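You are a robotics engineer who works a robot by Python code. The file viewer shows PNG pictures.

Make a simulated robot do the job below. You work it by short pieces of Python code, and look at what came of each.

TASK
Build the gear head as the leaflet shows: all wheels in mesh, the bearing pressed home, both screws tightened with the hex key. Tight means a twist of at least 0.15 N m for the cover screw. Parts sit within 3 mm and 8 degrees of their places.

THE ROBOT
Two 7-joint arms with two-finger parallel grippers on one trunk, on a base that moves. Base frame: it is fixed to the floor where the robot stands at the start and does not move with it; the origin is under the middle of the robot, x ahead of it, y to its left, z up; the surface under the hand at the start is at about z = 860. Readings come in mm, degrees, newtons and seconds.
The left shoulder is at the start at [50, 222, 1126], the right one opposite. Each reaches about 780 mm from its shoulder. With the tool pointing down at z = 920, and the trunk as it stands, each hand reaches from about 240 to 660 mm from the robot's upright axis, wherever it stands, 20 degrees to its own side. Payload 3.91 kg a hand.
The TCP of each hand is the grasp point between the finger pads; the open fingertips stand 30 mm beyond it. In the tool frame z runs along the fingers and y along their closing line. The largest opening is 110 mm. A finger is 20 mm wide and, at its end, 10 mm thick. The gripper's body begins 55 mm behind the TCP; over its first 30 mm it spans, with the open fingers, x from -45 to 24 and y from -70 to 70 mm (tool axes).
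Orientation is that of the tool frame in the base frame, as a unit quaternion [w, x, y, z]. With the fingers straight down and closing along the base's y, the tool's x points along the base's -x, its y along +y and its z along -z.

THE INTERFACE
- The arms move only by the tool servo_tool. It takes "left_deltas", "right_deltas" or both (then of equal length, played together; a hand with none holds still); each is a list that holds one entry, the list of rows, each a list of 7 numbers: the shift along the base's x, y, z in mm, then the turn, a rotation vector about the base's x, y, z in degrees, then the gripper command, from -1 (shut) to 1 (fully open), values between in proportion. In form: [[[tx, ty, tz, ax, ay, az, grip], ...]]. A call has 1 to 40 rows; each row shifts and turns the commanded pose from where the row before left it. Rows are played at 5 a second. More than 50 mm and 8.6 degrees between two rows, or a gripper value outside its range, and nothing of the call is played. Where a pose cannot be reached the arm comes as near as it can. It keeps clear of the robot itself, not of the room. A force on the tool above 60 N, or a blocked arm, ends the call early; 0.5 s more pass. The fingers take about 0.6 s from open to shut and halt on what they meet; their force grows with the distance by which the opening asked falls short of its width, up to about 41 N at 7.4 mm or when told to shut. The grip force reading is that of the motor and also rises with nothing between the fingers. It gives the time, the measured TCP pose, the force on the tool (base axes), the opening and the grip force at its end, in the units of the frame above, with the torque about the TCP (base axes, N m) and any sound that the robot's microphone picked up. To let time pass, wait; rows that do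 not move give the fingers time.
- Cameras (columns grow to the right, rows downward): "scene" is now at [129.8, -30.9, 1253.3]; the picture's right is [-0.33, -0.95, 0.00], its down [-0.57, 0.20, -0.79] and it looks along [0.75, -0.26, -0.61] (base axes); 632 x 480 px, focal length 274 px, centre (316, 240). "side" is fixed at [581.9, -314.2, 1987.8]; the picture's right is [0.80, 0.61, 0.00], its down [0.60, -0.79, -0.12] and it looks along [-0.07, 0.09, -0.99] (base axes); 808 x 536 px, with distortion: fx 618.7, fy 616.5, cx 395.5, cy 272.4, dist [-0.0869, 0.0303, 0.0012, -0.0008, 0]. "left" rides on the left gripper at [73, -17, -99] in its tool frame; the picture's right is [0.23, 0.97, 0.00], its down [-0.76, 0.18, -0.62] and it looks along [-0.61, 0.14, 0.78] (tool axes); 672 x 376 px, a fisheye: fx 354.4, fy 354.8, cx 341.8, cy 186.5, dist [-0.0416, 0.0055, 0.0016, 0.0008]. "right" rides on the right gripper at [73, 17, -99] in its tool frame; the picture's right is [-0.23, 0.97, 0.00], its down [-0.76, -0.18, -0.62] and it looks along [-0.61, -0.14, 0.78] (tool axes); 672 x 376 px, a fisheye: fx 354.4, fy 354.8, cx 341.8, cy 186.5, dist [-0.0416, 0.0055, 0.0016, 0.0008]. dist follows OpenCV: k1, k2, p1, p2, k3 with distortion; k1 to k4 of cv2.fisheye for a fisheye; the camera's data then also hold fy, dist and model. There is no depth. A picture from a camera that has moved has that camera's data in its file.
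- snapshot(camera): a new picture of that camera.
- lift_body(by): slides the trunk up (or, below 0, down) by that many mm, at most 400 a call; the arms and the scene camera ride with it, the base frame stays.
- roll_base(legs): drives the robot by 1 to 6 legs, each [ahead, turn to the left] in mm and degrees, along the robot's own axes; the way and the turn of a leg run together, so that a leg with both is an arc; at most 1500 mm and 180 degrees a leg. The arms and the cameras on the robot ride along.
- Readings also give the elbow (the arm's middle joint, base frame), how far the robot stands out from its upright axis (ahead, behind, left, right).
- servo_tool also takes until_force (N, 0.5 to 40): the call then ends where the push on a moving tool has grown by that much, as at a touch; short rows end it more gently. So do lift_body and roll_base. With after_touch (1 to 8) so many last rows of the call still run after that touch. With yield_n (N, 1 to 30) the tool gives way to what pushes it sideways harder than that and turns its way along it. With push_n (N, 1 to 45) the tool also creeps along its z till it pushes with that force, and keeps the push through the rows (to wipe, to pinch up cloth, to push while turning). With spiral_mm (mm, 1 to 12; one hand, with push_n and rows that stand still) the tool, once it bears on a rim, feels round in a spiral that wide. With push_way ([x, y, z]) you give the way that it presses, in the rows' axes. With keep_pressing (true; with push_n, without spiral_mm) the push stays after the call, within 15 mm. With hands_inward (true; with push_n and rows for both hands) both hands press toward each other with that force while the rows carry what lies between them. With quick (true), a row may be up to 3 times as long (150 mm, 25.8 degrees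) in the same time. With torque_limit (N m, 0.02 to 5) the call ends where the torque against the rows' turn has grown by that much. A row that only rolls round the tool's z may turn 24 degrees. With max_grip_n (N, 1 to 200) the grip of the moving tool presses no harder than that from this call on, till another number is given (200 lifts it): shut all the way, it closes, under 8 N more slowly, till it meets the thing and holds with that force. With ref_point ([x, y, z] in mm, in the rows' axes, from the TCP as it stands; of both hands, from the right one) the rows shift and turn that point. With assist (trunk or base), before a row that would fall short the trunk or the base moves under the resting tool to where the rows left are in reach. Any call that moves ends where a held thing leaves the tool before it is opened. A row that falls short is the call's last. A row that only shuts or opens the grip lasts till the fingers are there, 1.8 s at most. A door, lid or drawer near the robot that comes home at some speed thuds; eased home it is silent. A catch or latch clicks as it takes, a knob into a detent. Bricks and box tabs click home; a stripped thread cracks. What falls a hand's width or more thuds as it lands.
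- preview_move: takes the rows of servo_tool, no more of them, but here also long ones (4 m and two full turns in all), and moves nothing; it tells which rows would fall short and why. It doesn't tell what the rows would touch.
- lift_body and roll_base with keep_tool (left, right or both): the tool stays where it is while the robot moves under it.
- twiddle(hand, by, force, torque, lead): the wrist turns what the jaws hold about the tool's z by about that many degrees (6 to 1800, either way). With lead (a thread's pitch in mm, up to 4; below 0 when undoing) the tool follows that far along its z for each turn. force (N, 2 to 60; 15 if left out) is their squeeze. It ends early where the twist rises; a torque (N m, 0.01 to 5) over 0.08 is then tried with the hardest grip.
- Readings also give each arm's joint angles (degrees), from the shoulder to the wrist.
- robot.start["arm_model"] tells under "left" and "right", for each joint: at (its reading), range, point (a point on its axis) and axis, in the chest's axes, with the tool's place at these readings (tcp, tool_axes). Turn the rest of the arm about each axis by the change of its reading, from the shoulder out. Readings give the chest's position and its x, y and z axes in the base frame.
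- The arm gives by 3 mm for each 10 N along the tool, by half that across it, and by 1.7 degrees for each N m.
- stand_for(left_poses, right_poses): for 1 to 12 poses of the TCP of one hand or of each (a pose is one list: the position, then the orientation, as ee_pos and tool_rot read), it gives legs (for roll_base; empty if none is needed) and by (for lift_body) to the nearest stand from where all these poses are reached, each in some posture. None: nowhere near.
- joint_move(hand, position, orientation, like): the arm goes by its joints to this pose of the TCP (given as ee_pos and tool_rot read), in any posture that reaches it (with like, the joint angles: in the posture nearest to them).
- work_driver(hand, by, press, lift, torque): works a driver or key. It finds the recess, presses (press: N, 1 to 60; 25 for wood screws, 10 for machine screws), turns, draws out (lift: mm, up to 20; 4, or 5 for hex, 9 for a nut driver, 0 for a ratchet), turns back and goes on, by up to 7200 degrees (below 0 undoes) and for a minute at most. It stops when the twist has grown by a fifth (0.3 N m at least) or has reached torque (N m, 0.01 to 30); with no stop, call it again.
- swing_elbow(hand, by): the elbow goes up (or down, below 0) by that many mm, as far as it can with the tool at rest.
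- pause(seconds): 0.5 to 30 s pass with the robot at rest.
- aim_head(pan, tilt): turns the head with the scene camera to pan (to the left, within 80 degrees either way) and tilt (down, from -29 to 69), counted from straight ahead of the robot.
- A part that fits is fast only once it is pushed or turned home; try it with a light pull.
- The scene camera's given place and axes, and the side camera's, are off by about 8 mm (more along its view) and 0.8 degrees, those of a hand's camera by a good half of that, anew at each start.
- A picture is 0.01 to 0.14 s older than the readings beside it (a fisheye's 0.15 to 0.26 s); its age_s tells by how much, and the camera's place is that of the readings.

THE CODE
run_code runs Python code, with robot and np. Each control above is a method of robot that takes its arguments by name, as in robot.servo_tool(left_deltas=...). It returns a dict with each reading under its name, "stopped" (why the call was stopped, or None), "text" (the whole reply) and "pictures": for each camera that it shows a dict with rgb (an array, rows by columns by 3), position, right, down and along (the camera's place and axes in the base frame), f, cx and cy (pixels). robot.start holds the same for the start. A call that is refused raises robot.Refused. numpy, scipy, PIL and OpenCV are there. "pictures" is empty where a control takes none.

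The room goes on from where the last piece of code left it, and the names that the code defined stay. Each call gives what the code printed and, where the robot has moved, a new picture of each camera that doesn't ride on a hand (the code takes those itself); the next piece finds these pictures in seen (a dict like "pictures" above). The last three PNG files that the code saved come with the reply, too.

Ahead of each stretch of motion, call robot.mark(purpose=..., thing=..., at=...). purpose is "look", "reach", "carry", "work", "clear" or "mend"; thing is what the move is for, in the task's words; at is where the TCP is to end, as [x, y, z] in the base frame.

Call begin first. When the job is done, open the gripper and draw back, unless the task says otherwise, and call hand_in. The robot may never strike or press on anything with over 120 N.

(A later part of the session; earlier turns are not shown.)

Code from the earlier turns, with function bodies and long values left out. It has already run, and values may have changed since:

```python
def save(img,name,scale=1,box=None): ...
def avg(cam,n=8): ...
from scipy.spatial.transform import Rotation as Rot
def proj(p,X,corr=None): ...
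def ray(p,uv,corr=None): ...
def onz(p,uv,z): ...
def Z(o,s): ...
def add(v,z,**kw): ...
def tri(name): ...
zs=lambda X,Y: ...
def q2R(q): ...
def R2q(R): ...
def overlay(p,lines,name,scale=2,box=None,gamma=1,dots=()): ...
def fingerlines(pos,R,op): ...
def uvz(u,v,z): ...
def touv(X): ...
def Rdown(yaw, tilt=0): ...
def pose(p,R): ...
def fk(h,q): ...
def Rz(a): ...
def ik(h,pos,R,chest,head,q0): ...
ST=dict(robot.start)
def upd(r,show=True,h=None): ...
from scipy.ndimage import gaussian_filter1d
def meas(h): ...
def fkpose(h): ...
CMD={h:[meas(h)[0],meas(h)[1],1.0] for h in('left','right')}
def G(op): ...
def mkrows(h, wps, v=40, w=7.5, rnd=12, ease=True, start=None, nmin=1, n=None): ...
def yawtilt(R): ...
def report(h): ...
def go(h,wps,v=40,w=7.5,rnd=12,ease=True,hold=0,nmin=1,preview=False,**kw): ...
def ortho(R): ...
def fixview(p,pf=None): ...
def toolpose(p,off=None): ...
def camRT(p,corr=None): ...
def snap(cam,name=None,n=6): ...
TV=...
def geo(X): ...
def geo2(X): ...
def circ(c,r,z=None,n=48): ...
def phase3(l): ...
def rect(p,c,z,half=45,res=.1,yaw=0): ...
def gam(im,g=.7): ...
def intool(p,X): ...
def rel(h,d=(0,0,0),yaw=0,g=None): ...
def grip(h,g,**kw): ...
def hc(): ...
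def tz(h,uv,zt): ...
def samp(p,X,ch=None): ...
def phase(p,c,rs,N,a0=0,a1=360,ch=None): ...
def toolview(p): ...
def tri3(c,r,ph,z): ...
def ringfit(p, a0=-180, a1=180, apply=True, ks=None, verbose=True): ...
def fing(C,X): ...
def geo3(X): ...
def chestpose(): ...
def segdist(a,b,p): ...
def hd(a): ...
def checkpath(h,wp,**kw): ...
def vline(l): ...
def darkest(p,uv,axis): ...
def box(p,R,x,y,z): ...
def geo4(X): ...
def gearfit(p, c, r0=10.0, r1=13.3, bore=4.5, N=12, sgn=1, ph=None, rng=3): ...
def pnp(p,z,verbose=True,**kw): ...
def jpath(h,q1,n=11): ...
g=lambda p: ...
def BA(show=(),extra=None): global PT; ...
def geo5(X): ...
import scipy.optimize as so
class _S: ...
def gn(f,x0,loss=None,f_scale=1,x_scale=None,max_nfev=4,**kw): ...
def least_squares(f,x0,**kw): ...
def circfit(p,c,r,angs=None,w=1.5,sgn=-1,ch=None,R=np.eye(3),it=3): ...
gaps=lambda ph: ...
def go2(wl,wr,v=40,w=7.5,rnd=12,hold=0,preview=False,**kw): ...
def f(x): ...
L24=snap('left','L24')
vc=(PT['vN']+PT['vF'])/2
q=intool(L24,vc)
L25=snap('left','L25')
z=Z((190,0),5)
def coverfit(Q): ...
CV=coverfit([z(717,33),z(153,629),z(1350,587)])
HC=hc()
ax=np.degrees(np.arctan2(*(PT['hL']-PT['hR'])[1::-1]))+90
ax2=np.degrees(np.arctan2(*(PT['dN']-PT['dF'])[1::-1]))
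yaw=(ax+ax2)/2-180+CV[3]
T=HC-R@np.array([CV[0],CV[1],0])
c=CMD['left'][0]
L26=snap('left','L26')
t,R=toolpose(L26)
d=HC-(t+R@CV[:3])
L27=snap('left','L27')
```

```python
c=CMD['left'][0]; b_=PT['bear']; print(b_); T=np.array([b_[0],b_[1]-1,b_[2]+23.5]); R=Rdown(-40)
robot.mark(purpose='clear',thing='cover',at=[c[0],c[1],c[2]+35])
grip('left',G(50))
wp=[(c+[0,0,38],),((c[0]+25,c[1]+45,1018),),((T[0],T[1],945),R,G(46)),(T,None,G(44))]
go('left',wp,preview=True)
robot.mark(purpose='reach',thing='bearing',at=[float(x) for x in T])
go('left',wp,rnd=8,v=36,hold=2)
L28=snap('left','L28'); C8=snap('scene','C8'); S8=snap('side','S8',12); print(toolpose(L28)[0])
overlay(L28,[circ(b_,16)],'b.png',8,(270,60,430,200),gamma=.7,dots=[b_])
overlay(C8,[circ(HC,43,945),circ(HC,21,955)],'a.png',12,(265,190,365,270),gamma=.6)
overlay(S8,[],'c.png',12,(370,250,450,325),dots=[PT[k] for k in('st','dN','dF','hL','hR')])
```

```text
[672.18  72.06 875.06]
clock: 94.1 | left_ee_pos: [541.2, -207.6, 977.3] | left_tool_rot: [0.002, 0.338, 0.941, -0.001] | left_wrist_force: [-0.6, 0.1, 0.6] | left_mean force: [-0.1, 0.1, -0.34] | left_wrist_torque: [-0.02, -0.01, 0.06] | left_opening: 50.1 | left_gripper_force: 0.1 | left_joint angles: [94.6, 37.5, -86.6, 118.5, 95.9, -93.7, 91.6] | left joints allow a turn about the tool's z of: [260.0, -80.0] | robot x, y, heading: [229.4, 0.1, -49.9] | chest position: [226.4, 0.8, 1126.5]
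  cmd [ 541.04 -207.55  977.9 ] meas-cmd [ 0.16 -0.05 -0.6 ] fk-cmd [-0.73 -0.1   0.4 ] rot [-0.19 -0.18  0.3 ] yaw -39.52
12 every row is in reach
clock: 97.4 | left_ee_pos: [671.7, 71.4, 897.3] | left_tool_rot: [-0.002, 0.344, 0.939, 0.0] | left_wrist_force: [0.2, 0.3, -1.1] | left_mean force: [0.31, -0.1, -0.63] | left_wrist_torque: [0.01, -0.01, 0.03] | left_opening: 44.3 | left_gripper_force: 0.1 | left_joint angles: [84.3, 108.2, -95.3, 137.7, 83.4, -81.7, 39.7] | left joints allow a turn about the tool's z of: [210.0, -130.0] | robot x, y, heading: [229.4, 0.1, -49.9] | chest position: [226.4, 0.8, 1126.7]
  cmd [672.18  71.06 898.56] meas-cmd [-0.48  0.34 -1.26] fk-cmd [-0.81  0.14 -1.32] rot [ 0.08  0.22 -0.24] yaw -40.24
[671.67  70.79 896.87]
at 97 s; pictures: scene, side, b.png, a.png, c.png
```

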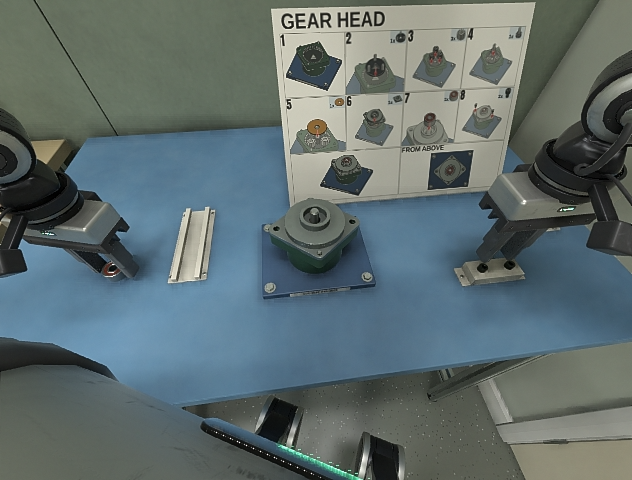

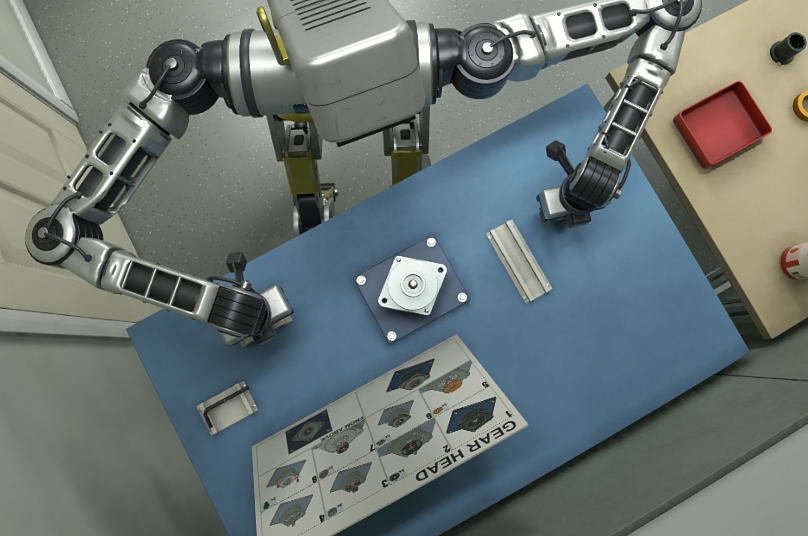

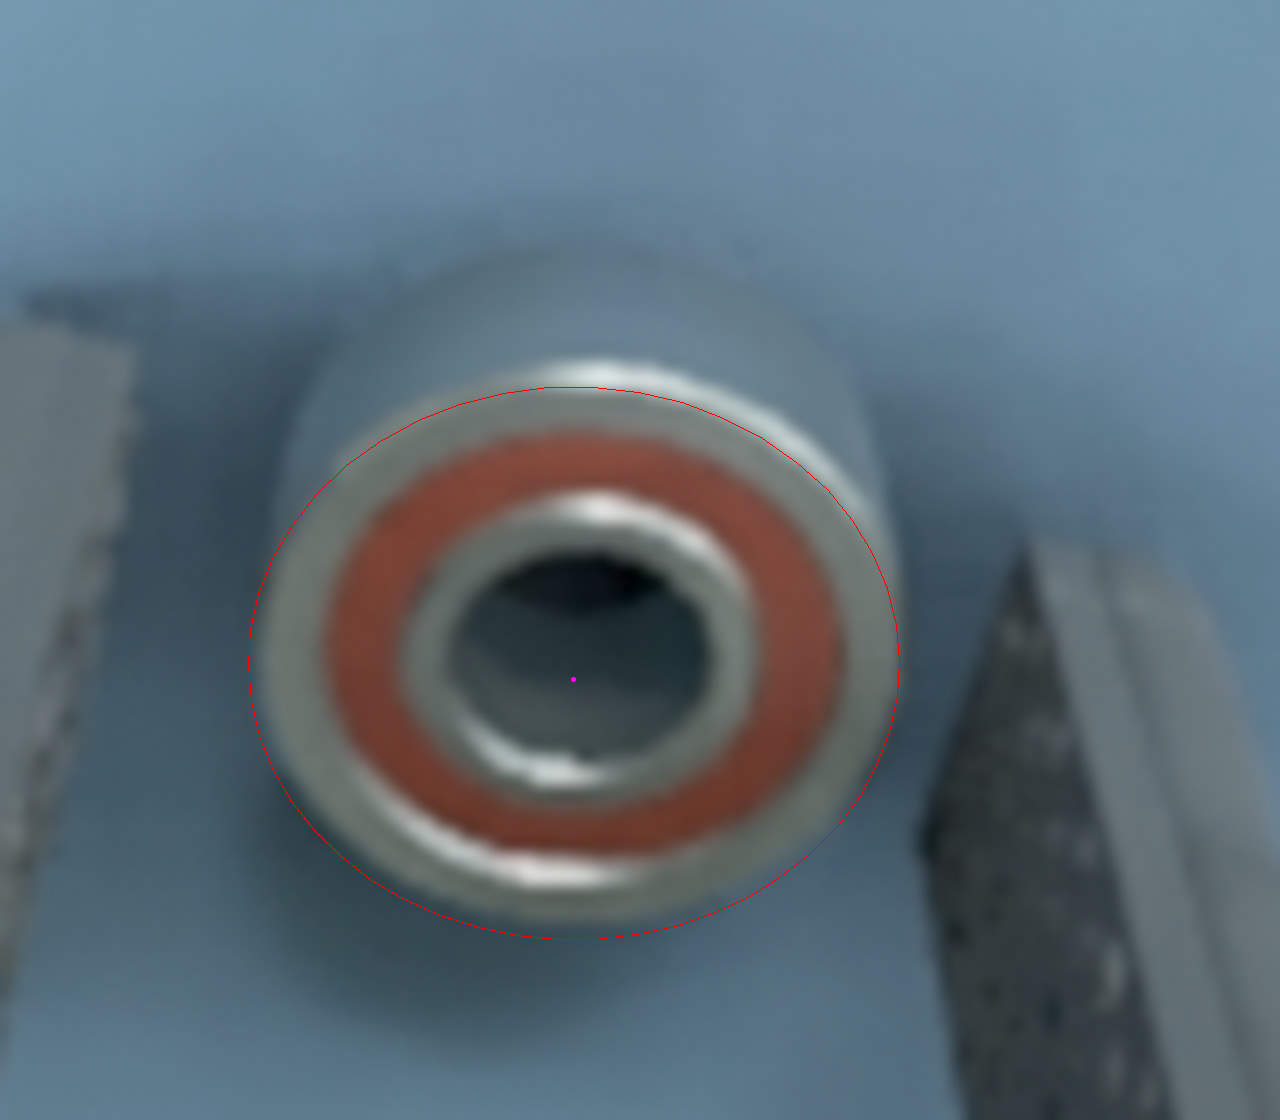

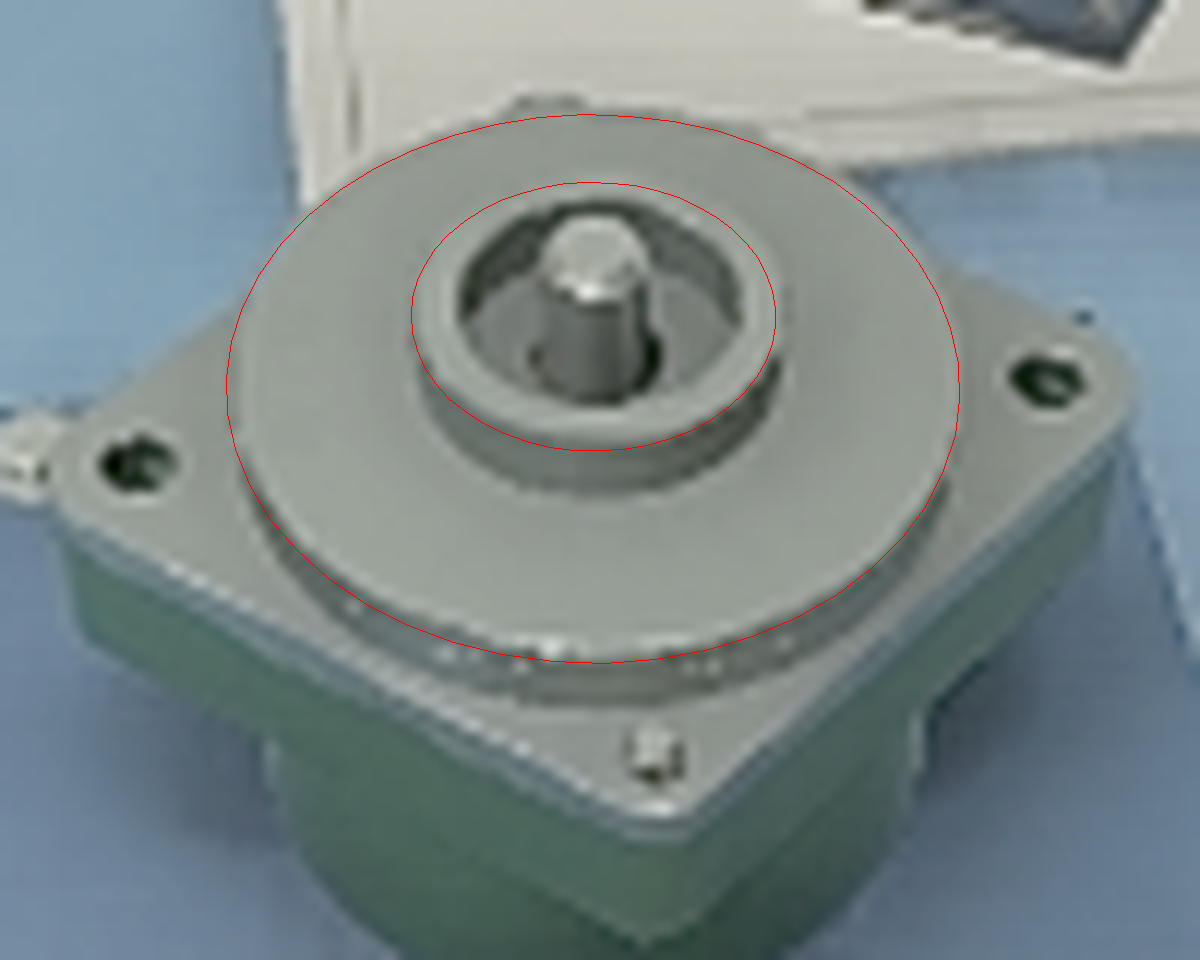

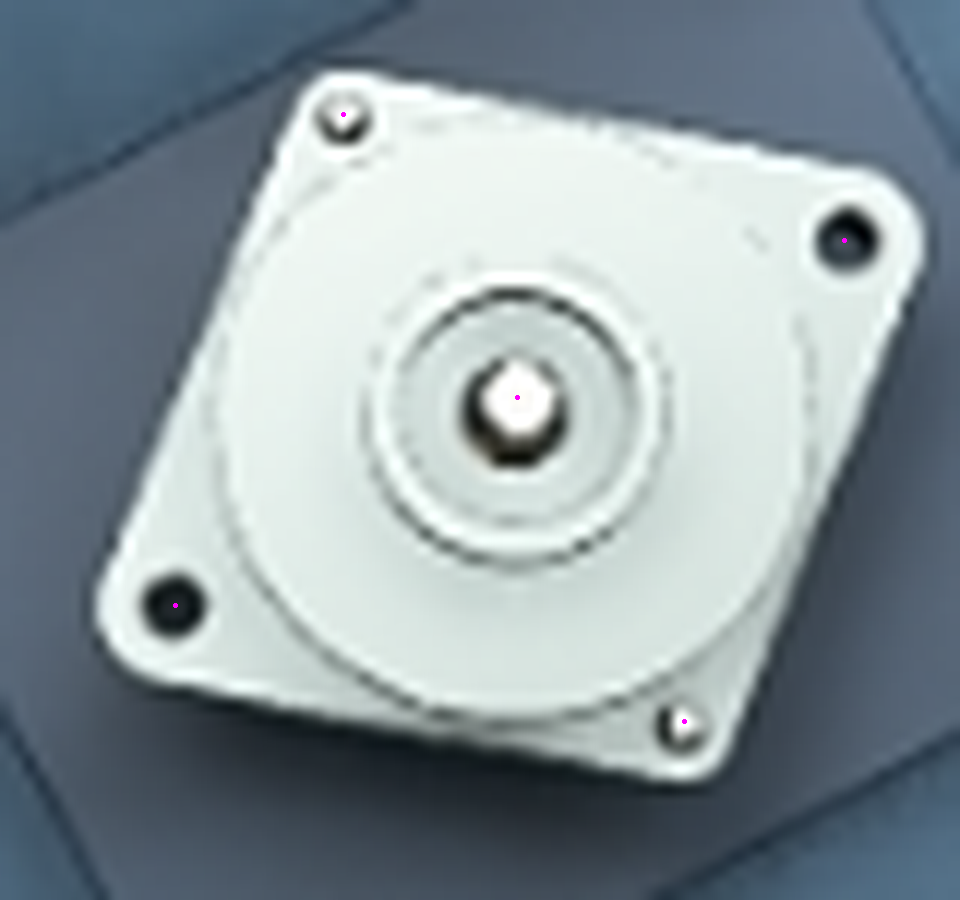

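```python
add('L28',Z((270,60),8),bear=(581,665,.4))
add('C8',Z((265,190),12),gL=(137,465),gR=(1046,381),dN=(655,745),st2=(592,243,.6))
add('S8',Z((370,250),12),gL=(847,238,.25),gR=(174,605,.25),st2=(520,397,.3))
def geo6(X): return np.r_[geo4(X),(X['gL'][2]-X['gR'][2])/.1,(X['st2'][2]-X['st'][2])/.1]
BA(['bear','gL','gR','st2'],geo6); print(intool(L28,PT['bear']))
grip('left',-1,max_grip_n=35)
L29=snap('left','L29'); zb=intool(L28,PT['bear'])[2]
qb=circfit(toolview(L29),(.5,0,zb),12.7,list(range(-100,101,5)),ch=[1,-1,0]); print(qb)
if 29<ST['left_opening']<33:
    R=Rdown(-40); T=HC-R@np.array([qb[0][0],qb[0][1],0]); T[2]=966+zb+14+3.5; T[1]-=1
    robot.mark(purpose='carry',thing='bearing',at=[T[0],T[1],987])
    c=CMD['left'][0]
    go('left',[(c+[0,0,35],),(c+[-45,-95,122],R),(T+[7,16,16],R),(T,R)],rnd=8,v=36,hold=2)
    L30=snap('left','L30')
    overlay(L30,[],'b.png',5,(190,0,510,230),gamma=.7,dots=[PT[k] for k in('gL','gR','dN','st2')])
    print(circfit(toolview(L30),(.5,0,zb),12.7,list(range(-100,101,5)),ch=[1,-1,0]))
```

```text
rms 0.47 max 2.12
side [ 1.21  1.94 -4.08  0.34  0.11  0.33] [2.45 3.18 1.21 0.17 0.13 0.07]
scene [-0.85  1.07 -2.69 -0.27  0.26 -0.43] [0.91 1.1  0.85 0.14 0.11 0.09]
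left [ 1.11 -1.03  2.87 -0.52  0.2  -0.22] [0.27 0.28 0.34 0.1  0.08 0.07]
right [ 5.06  1.41  7.85 -0.41 -0.09 -0.12] [0.3  0.32 0.38 0.11 0.09 0.08]
C8 [ 0.08  0.11  0.08  0.   -0.    0.  ]
S8 [ 0.  0. -0.  0. -0. -0.]
  outlier R8 dN [ 0.18 -0.74]
bear [672.21  72.3  874.61] [0.62 0.4  0.86]
gL [ 563.53 -157.82  935.52] [0.52 0.48 0.99]
gR [ 518.22 -258.02  935.52] [0.51 0.5  0.99]
st2 [ 541.11 -207.58  966.16] [0.59 0.55 0.81]
[ 0.8   1.53 22.46]
clock: 98.3 | left_ee_pos: [671.7, 71.2, 897.5] | left_tool_rot: [-0.002, 0.344, 0.939, 0.0] | left_wrist_force: [-0.3, -0.2, -0.9] | left_mean force: [-0.16, 0.21, 0.25] | left_wrist_torque: [0.0, -0.03, 0.02] | left_opening: 30.5 | left_gripper_force: 31.8 | left_joint angles: [84.3, 108.2, -95.3, 137.7, 83.4, -81.7, 39.7] | left joints allow a turn about the tool's z of: [210.0, -130.0] | robot x, y, heading: [229.4, 0.1, -49.9] | chest position: [226.4, 0.8, 1126.7]
  cmd [672.18  71.06 898.56] meas-cmd [-0.48  0.14 -1.06] fk-cmd [-0.77  0.12 -1.32] rot [ 0.08  0.22 -0.24] yaw -40.24
(array([ 1.18, -0.06, 22.46]), 12.554, 0.04)
clock: 101.4 | left_ee_pos: [541.1, -209.8, 1005.9] | left_tool_rot: [0.0, 0.343, 0.939, 0.0] | left_wrist_force: [-0.1, 1.4, 0.0] | left_mean force: [-0.06, -0.46, -1.01] | left_wrist_torque: [0.0, 0.04, 0.02] | left_opening: 30.5 | left_gripper_force: 32.0 | left_joint angles: [95.8, 36.7, -82.5, 116.8, 99.3, -97.7, 90.9] | left joints allow a turn about the tool's z of: [260.0, -80.0] | robot x, y, heading: [229.4, 0.2, -49.9] | chest position: [227.1, 0.9, 1125.0]
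  cmd [ 541.75 -209.36 1005.96] meas-cmd [-0.65 -0.44 -0.06] fk-cmd [-0.7   0.39 -1.65] rot [ 0.    0.   -0.13] yaw -40.13
(array([ 1.13, -0.06, 22.46]), 12.529, 0.05)
at 101 s; pictures: scene, side, b.png
```

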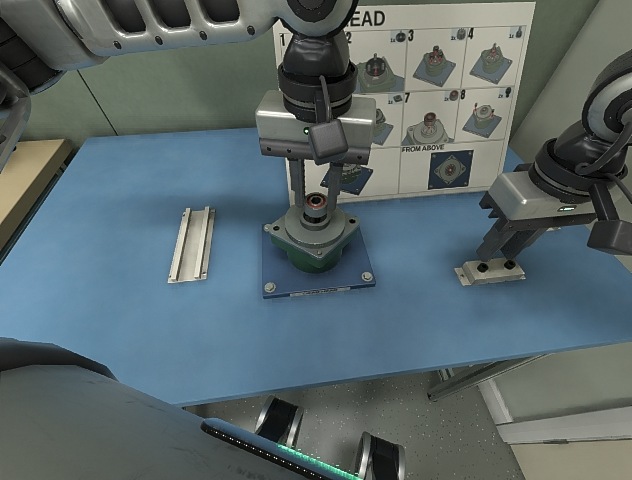

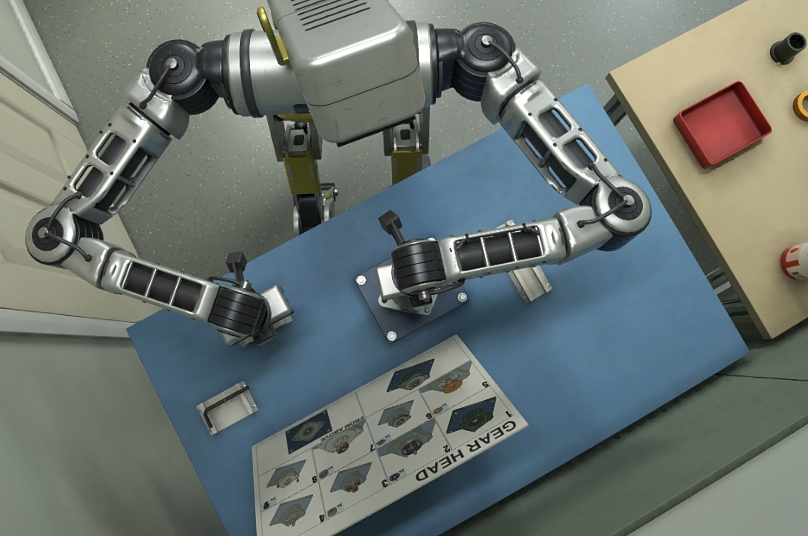

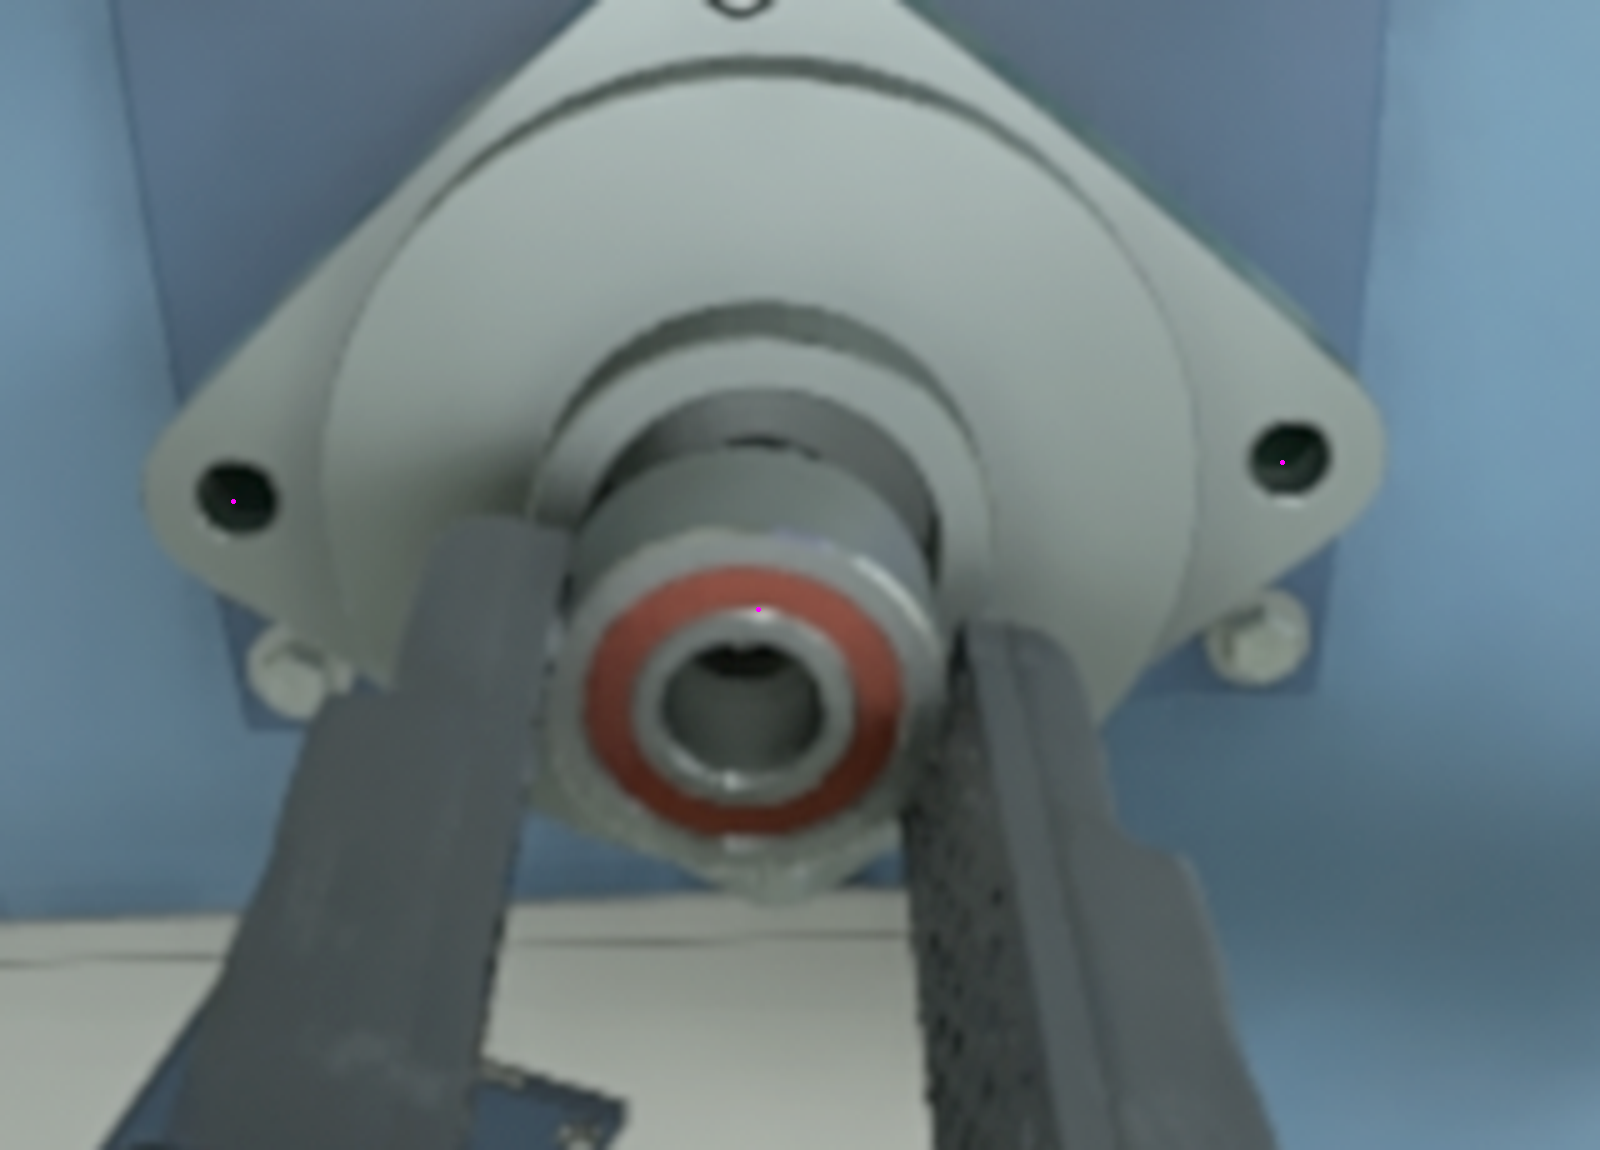

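```python
add('L30',Z((190,0),5),gL=(1290,459,.3),gR=(238,498,.3))
BA(['gL','gR'],geo6); GC=(PT['gL']+PT['gR'])/2; t,R=toolpose(L30); print(GC,t,circfit(L30,[GC[0],GC[1],955.3],16.3,np.arange(80,200,4),sgn=1))
d=GC-(t+R@np.array([1.0,0,36])); print(d); d[2]=0
go('left',[rel('left',d+[0,0,-2]),rel('left',d+[0,0,986-t[2]])],v=2.2,rnd=0,until_force=10)
L31=snap('left','L31'); print(toolpose(L31)[0])
overlay(L31,[],'b.png',5,(190,0,510,230),gamma=.7,dots=[PT[k] for k in('gL','gR','dN','st2')])
```

```text
rms 0.47 max 2.14
side [ 1.31  1.77 -4.08  0.33  0.11  0.34] [2.44 3.18 1.21 0.17 0.13 0.07]
scene [-0.91  1.09 -2.73 -0.27  0.26 -0.43] [0.9  1.1  0.84 0.14 0.11 0.09]
left [ 1.1  -1.04  2.89 -0.53  0.2  -0.22] [0.27 0.28 0.33 0.1  0.08 0.07]
right [ 5.06  1.41  7.83 -0.41 -0.08 -0.12] [0.3  0.32 0.38 0.11 0.09 0.08]
S8 [ 0.  0.  0.  0. -0. -0.]
L30 [ 0.07 -0.52 -0.03 -0.01 -0.   -0.  ]
  outlier R8 dN [ 0.19 -0.75]
gL [ 563.5  -157.53  935.56] [0.45 0.39 0.79]
gR [ 518.16 -257.88  935.56] [0.4  0.45 0.79]
[ 540.83 -207.71  935.56] [ 541.34 -209.68 1005.3 ] (array([ 541.36, -207.83,  955.3 ]), 16.642, 0.05)
[  0.26   1.31 -33.75]
clock: 104.0 | left_ee_pos: [541.7, -208.6, 992.1] | left_tool_rot: [-0.001, 0.344, 0.939, 0.0] | left_wrist_force: [-2.4, 1.5, 0.4] | left_wrist_torque: [0.03, 0.04, 0.01] | left_opening: 30.5 | left_gripper_force: 32.3 | left_joint angles: [94.3, 37.3, -83.9, 117.8, 97.2, -96.0, 90.8] | left joints allow a turn about the tool's z of: [260.0, -80.0] | robot x, y, heading: [229.4, 0.2, -49.9] | chest position: [226.4, 0.4, 1130.1] | stopped in row 10 (left hand): the force on the tool changed by as much as was asked; the commanded pose now lies on the row's line, as far along as the tool got
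  cmd [ 542.   -208.05  986.66] meas-cmd [-0.3  -0.55  5.44] fk-cmd [-1.29 -0.27  7.3 ] rot [ 0.04  0.11 -0.24] yaw -40.24
STOPPED stopped in row 10 (left hand): the force on the tool changed by as much as was asked; the commanded pose now lies on the row's line, as far along as the tool got
[ 541.16 -208.39  993.22]
at 104 s; pictures: scene, side, b.png
```

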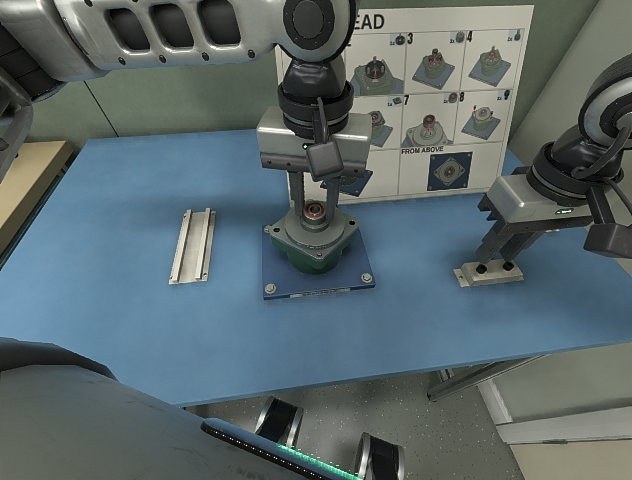

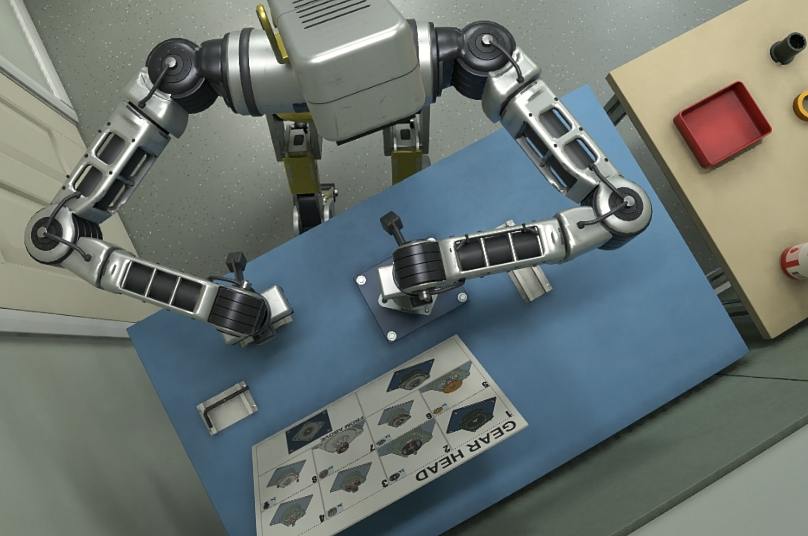

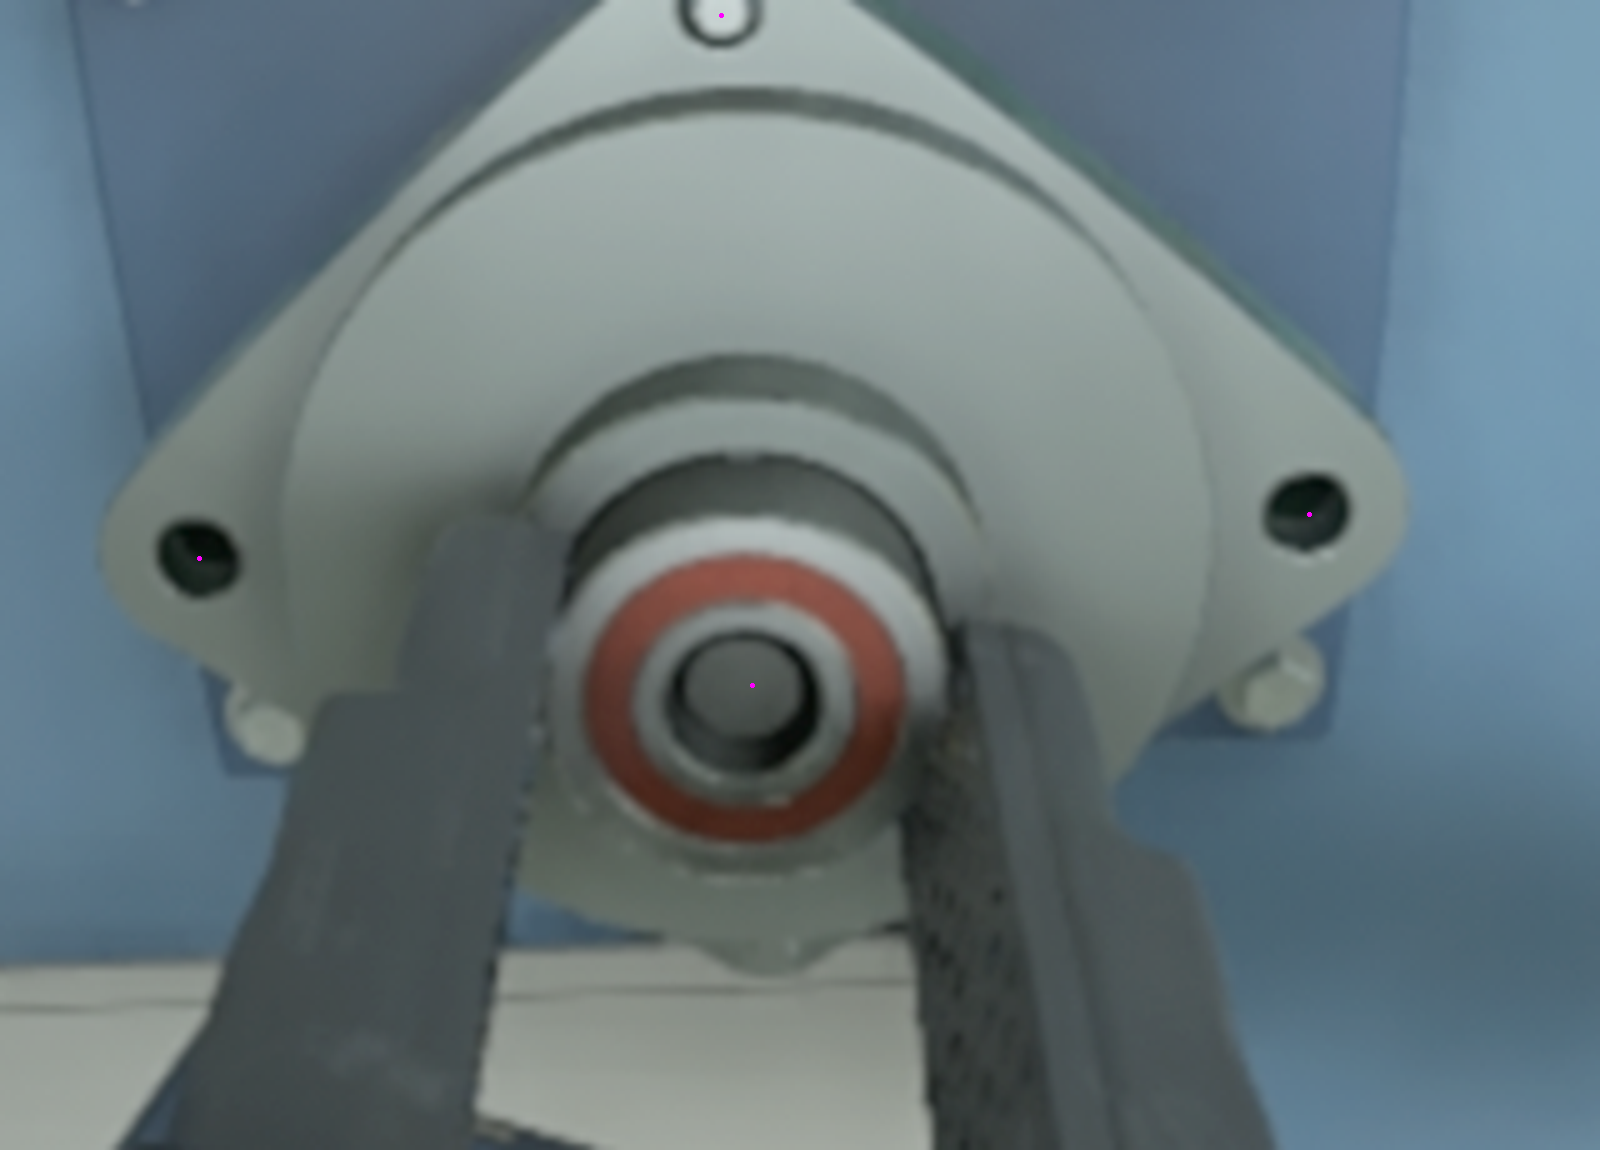

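```python
pnp(L31,Z((190,0),5),gL=(1307,513,.3),gR=(199,559,.3),dN=(720,13,.5)); t,R=toolpose(L31); print('bore in tool',intool(L31,[GC[0],GC[1],955.3]))
def edgepts(p,c,r,angs,w=1.5,sgn=-1,ch=None):
    s=np.arange(-w,w+.01,.05); Q=[]
    for a_ in angs:
        X=np.array(c)+(r+s)[:,None]*hd(a_); I=samp(p,X,ch); gI=sgn*np.gradient(gaussian_filter1d(I,4)); Q.append(proj(p,X[gI.argmax()]))
    return np.array(Q)
def pose_circ(p,Qs,rs,c0,zs=3):
    def f(x):
        n=np.array([x[3],x[4],1.]); n/=np.linalg.norm(n); o=[]
        for Q,r in zip(Qs,rs):
            t,d=ray(p,Q); X=t+d*(((x[:3]-t)@n)/(d@n))[:,None]; o.append((np.linalg.norm(X-x[:3],axis=1)-r)/.08)
        return np.r_[np.concatenate(o),(x[2]-c0[2])/zs]
    s=so.least_squares(f,np.r_[c0,0,0],loss='soft_l1'); return s.x[:3],np.degrees(s.x[3:]),np.std(s.fun).round(2)
for p in(L30,L31):
    tv=toolview(p); A=np.arange(0,360,6); c0=(1.1,0,22.46)
    print(pose_circ(tv,[edgepts(tv,c0,12.6,A,ch=[1,-1,0])],[12.65],c0))
print(tz('left',Z((190,0),5)(742,688),t[2]-966.1))
C9=snap('scene','C9'); overlay(C9,[],'a.png',18,(285,190,345,245),gamma=.7)
```

```text
off [ 0.09  0.14  0.21  0.01 -0.   -0.03] res [ 0.46  0.22 -0.2  -0.7  -0.36  0.78] tool [ 541.25 -208.25  993.43]
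bore in tool [ 0.58  0.16 38.13]
(array([ 0.47,  0.05, 23.57]), array([ 0.17, -0.51]), np.float64(1.23))
(array([ 0.89,  0.02, 23.47]), array([-5.99,  0.82]), np.float64(0.77))
[ 0.04 -0.04 27.33]
at 104 s; pictures: a.png
```

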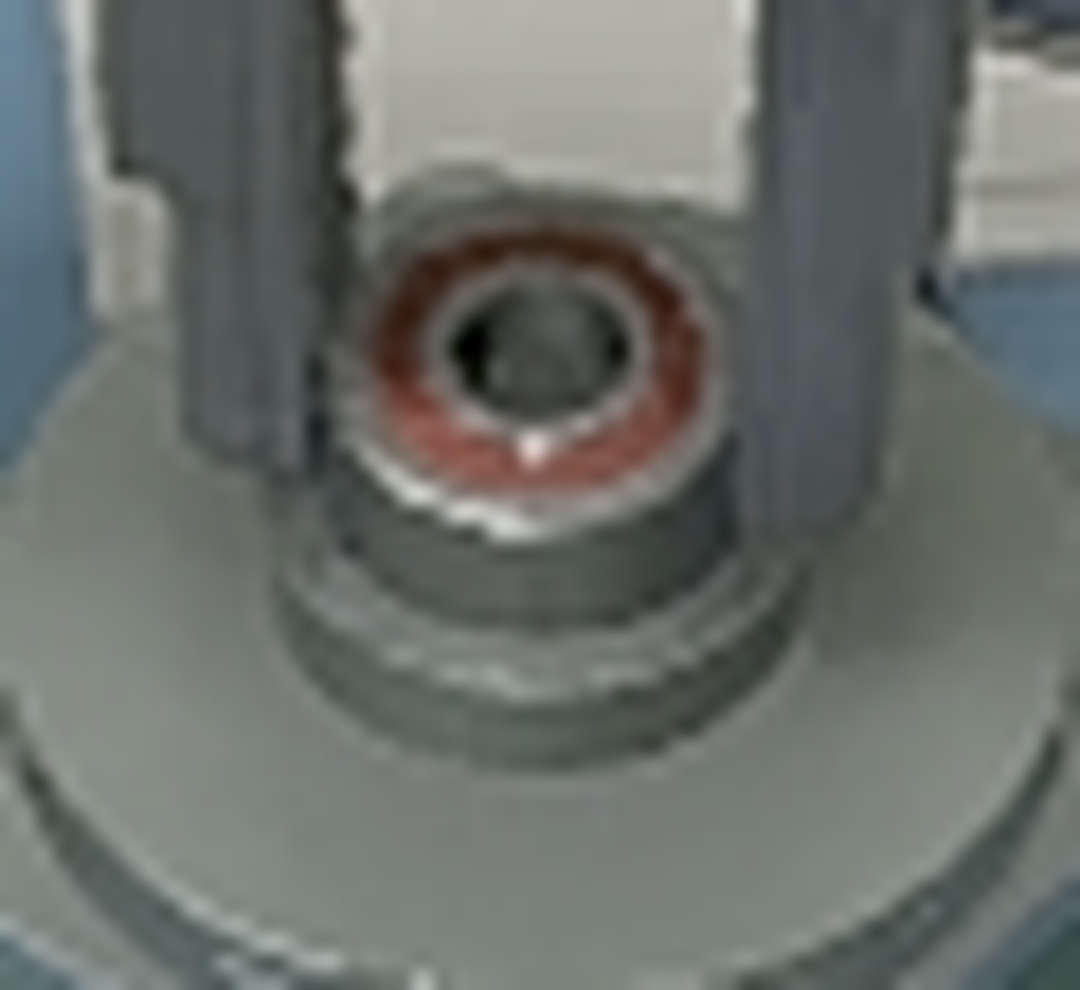

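```python
Pb=np.array([.9,0,23.4]); Rn=CMD['left'][1]@Rot.from_euler('y',6,degrees=True).as_matrix()
T1=CMD['left'][0]+CMD['left'][1]@np.array([.8,.1,23.4])-Rn@Pb+[0,0,1.0]
robot.mark(purpose='mend',thing='bearing',at=[T1[0],T1[1],987])
go('left',[(T1,Rn)],nmin=2)
robot.mark(purpose='work',thing='bearing',at=[T1[0],T1[1],987])
go('left',[(T1-[0,0,7.3],Rn)],v=1.2,ease=False,until_force=10)
L32=snap('left','L32'); print(toolpose(L32)[0]); tv=toolview(L32)
print(pose_circ(tv,[edgepts(tv,c0,12.6,A,ch=[1,-1,0])],[12.65],c0))
overlay(L32,[],'b.png',5,(190,0,510,230),gamma=.7,dots=[PT[k] for k in('gL','gR','dN','st2')])
```

```text
clock: 104.7 | left_ee_pos: [544.9, -210.6, 994.9] | left_tool_rot: [-0.048, 0.341, 0.939, 0.018] | left_wrist_force: [0.2, 0.5, 1.3] | left_wrist_torque: [-0.01, 0.0, -0.01] | left_opening: 30.5 | left_gripper_force: 31.5 | left_joint angles: [93.2, 36.8, -83.1, 113.2, 101.7, -97.3, 87.8] | left joints allow a turn about the tool's z of: [260.0, -90.0] | robot x, y, heading: [229.4, 0.1, -49.9] | chest position: [226.6, 0.2, 1130.2]
  cmd [ 543.22 -210.02  993.8 ] meas-cmd [ 1.68 -0.58  1.1 ] fk-cmd [ 0.08 -0.48  1.23] rot [-0.03 -0.14  0.08] yaw -39.92
clock: 106.3 | left_ee_pos: [544.1, -210.2, 988.3] | left_tool_rot: [-0.051, 0.342, 0.938, 0.017] | left_wrist_force: [-0.9, 1.8, 3.3] | left_wrist_torque: [0.1, 0.12, 0.02] | left_opening: 30.4 | left_gripper_force: 31.2 | left_joint angles: [92.5, 37.0, -83.5, 113.3, 101.2, -96.7, 87.5] | left joints allow a turn about the tool's z of: [260.0, -90.0] | robot x, y, heading: [229.4, 0.2, -49.9] | chest position: [226.3, 0.5, 1130.2]
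  cmd [ 543.22 -210.02  986.5 ] meas-cmd [ 0.88 -0.18  1.8 ] fk-cmd [-0.15  0.18  2.68] rot [-0.03  0.23 -0.06] yaw -40.06
[ 543.34 -210.19  988.85]
(array([ 1.3 , -0.02, 22.87]), array([-8.43,  0.72]), np.float64(0.85))
at 106 s; pictures: scene, side, b.png
```

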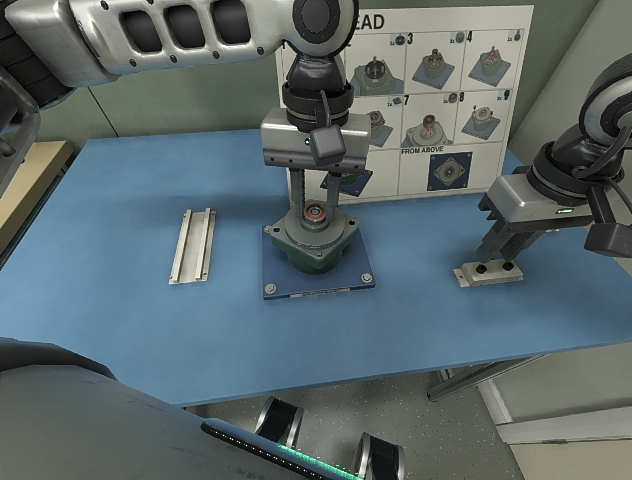

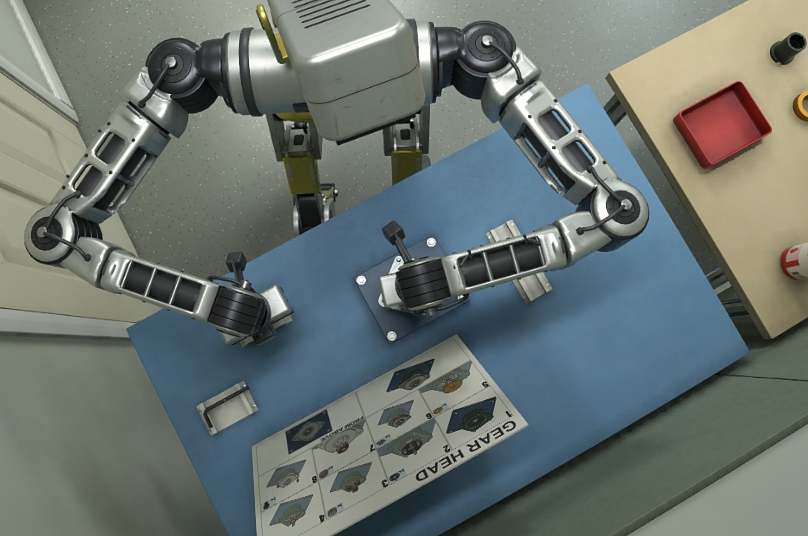

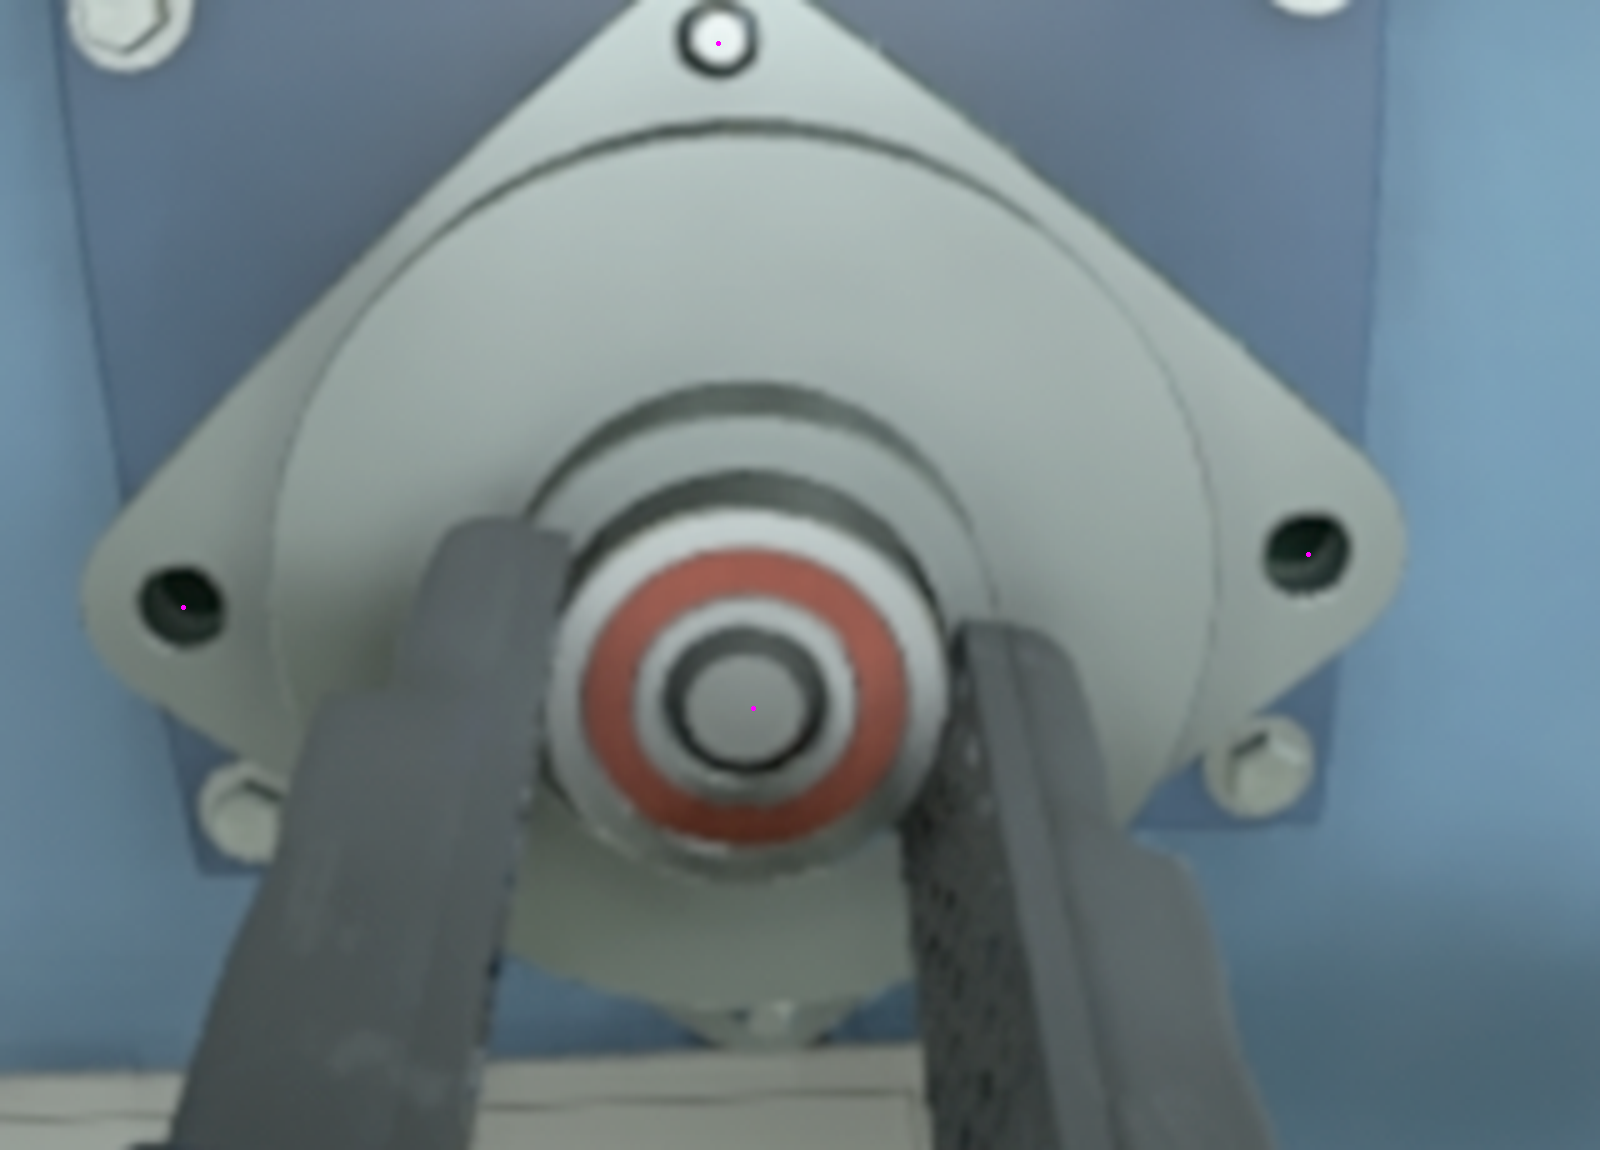

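```python
robot.mark(purpose='work',thing='bearing',at=[GC[0],GC[1],989])
grip('left',G(37))
T=np.array([GC[0],GC[1],997.5]); R=Rdown(-40)
go('left',[(T,R)],v=8)
grip('left',G(16))
L33=snap('left','L33'); print(toolpose(L33)[0]); C10=snap('scene','C10')
overlay(L33,[],'b.png',5,(190,0,510,230),gamma=.7,dots=[PT[k] for k in('gL','gR','dN','st2')])
overlay(C10,[],'a.png',18,(285,190,345,245),gamma=.7)
```

```text
clock: 107.3 | left_ee_pos: [544.1, -210.2, 988.2] | left_tool_rot: [-0.051, 0.341, 0.938, 0.016] | left_wrist_force: [0.3, 0.3, 0.5] | left_mean force: [0.15, 0.1, 0.0] | left_wrist_torque: [-0.02, -0.03, -0.02] | left_opening: 37.2 | left_gripper_force: 0.0 | left_joint angles: [92.4, 37.0, -83.4, 113.3, 101.2, -96.7, 87.5] | left joints allow a turn about the tool's z of: [260.0, -90.0] | robot x, y, heading: [229.4, 0.1, -49.9] | chest position: [226.6, 0.2, 1130.2]
  cmd [ 543.22 -210.02  986.5 ] meas-cmd [ 0.88 -0.18  1.7 ] fk-cmd [-0.12 -0.17  2.46] rot [-0.13  0.27  0.06] yaw -39.94
clock: 108.2 | left_ee_pos: [541.5, -207.3, 997.2] | left_tool_rot: [-0.002, 0.342, 0.94, -0.001] | left_wrist_force: [-0.4, 0.2, 0.6] | left_wrist_torque: [0.02, 0.04, 0.02] | left_opening: 37.2 | left_gripper_force: 0.0 | left_joint angles: [94.4, 37.4, -83.2, 117.9, 97.7, -96.5, 91.2] | left joints allow a turn about the tool's z of: [260.0, -80.0] | robot x, y, heading: [229.4, 0.1, -49.9] | chest position: [226.7, 0.2, 1130.2]
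  cmd [ 540.83 -207.71  997.5 ] meas-cmd [ 0.67  0.41 -0.3 ] fk-cmd [-0.26  0.18  0.31] rot [-0.03  0.25  0.01] yaw -39.99
clock: 109.1 | left_ee_pos: [541.5, -207.4, 997.4] | left_tool_rot: [-0.002, 0.342, 0.94, -0.001] | left_wrist_force: [0.4, 0.1, 0.0] | left_mean force: [0.04, 0.04, 0.22] | left_wrist_torque: [0.0, 0.03, -0.02] | left_opening: 16.2 | left_gripper_force: 0.0 | left_joint angles: [94.4, 37.4, -83.2, 117.8, 97.7, -96.6, 91.2] | left joints allow a turn about the tool's z of: [260.0, -80.0] | robot x, y, heading: [229.4, 0.1, -49.9] | chest position: [226.6, 0.2, 1130.2]
  cmd [ 540.83 -207.71  997.5 ] meas-cmd [ 0.67  0.31 -0.1 ] fk-cmd [0.21 0.12 0.42] rot [-0.03  0.25  0.01] yaw -39.99
[ 541.56 -207.79  997.49]
at 109 s; pictures: scene, side, b.png, a.png
```

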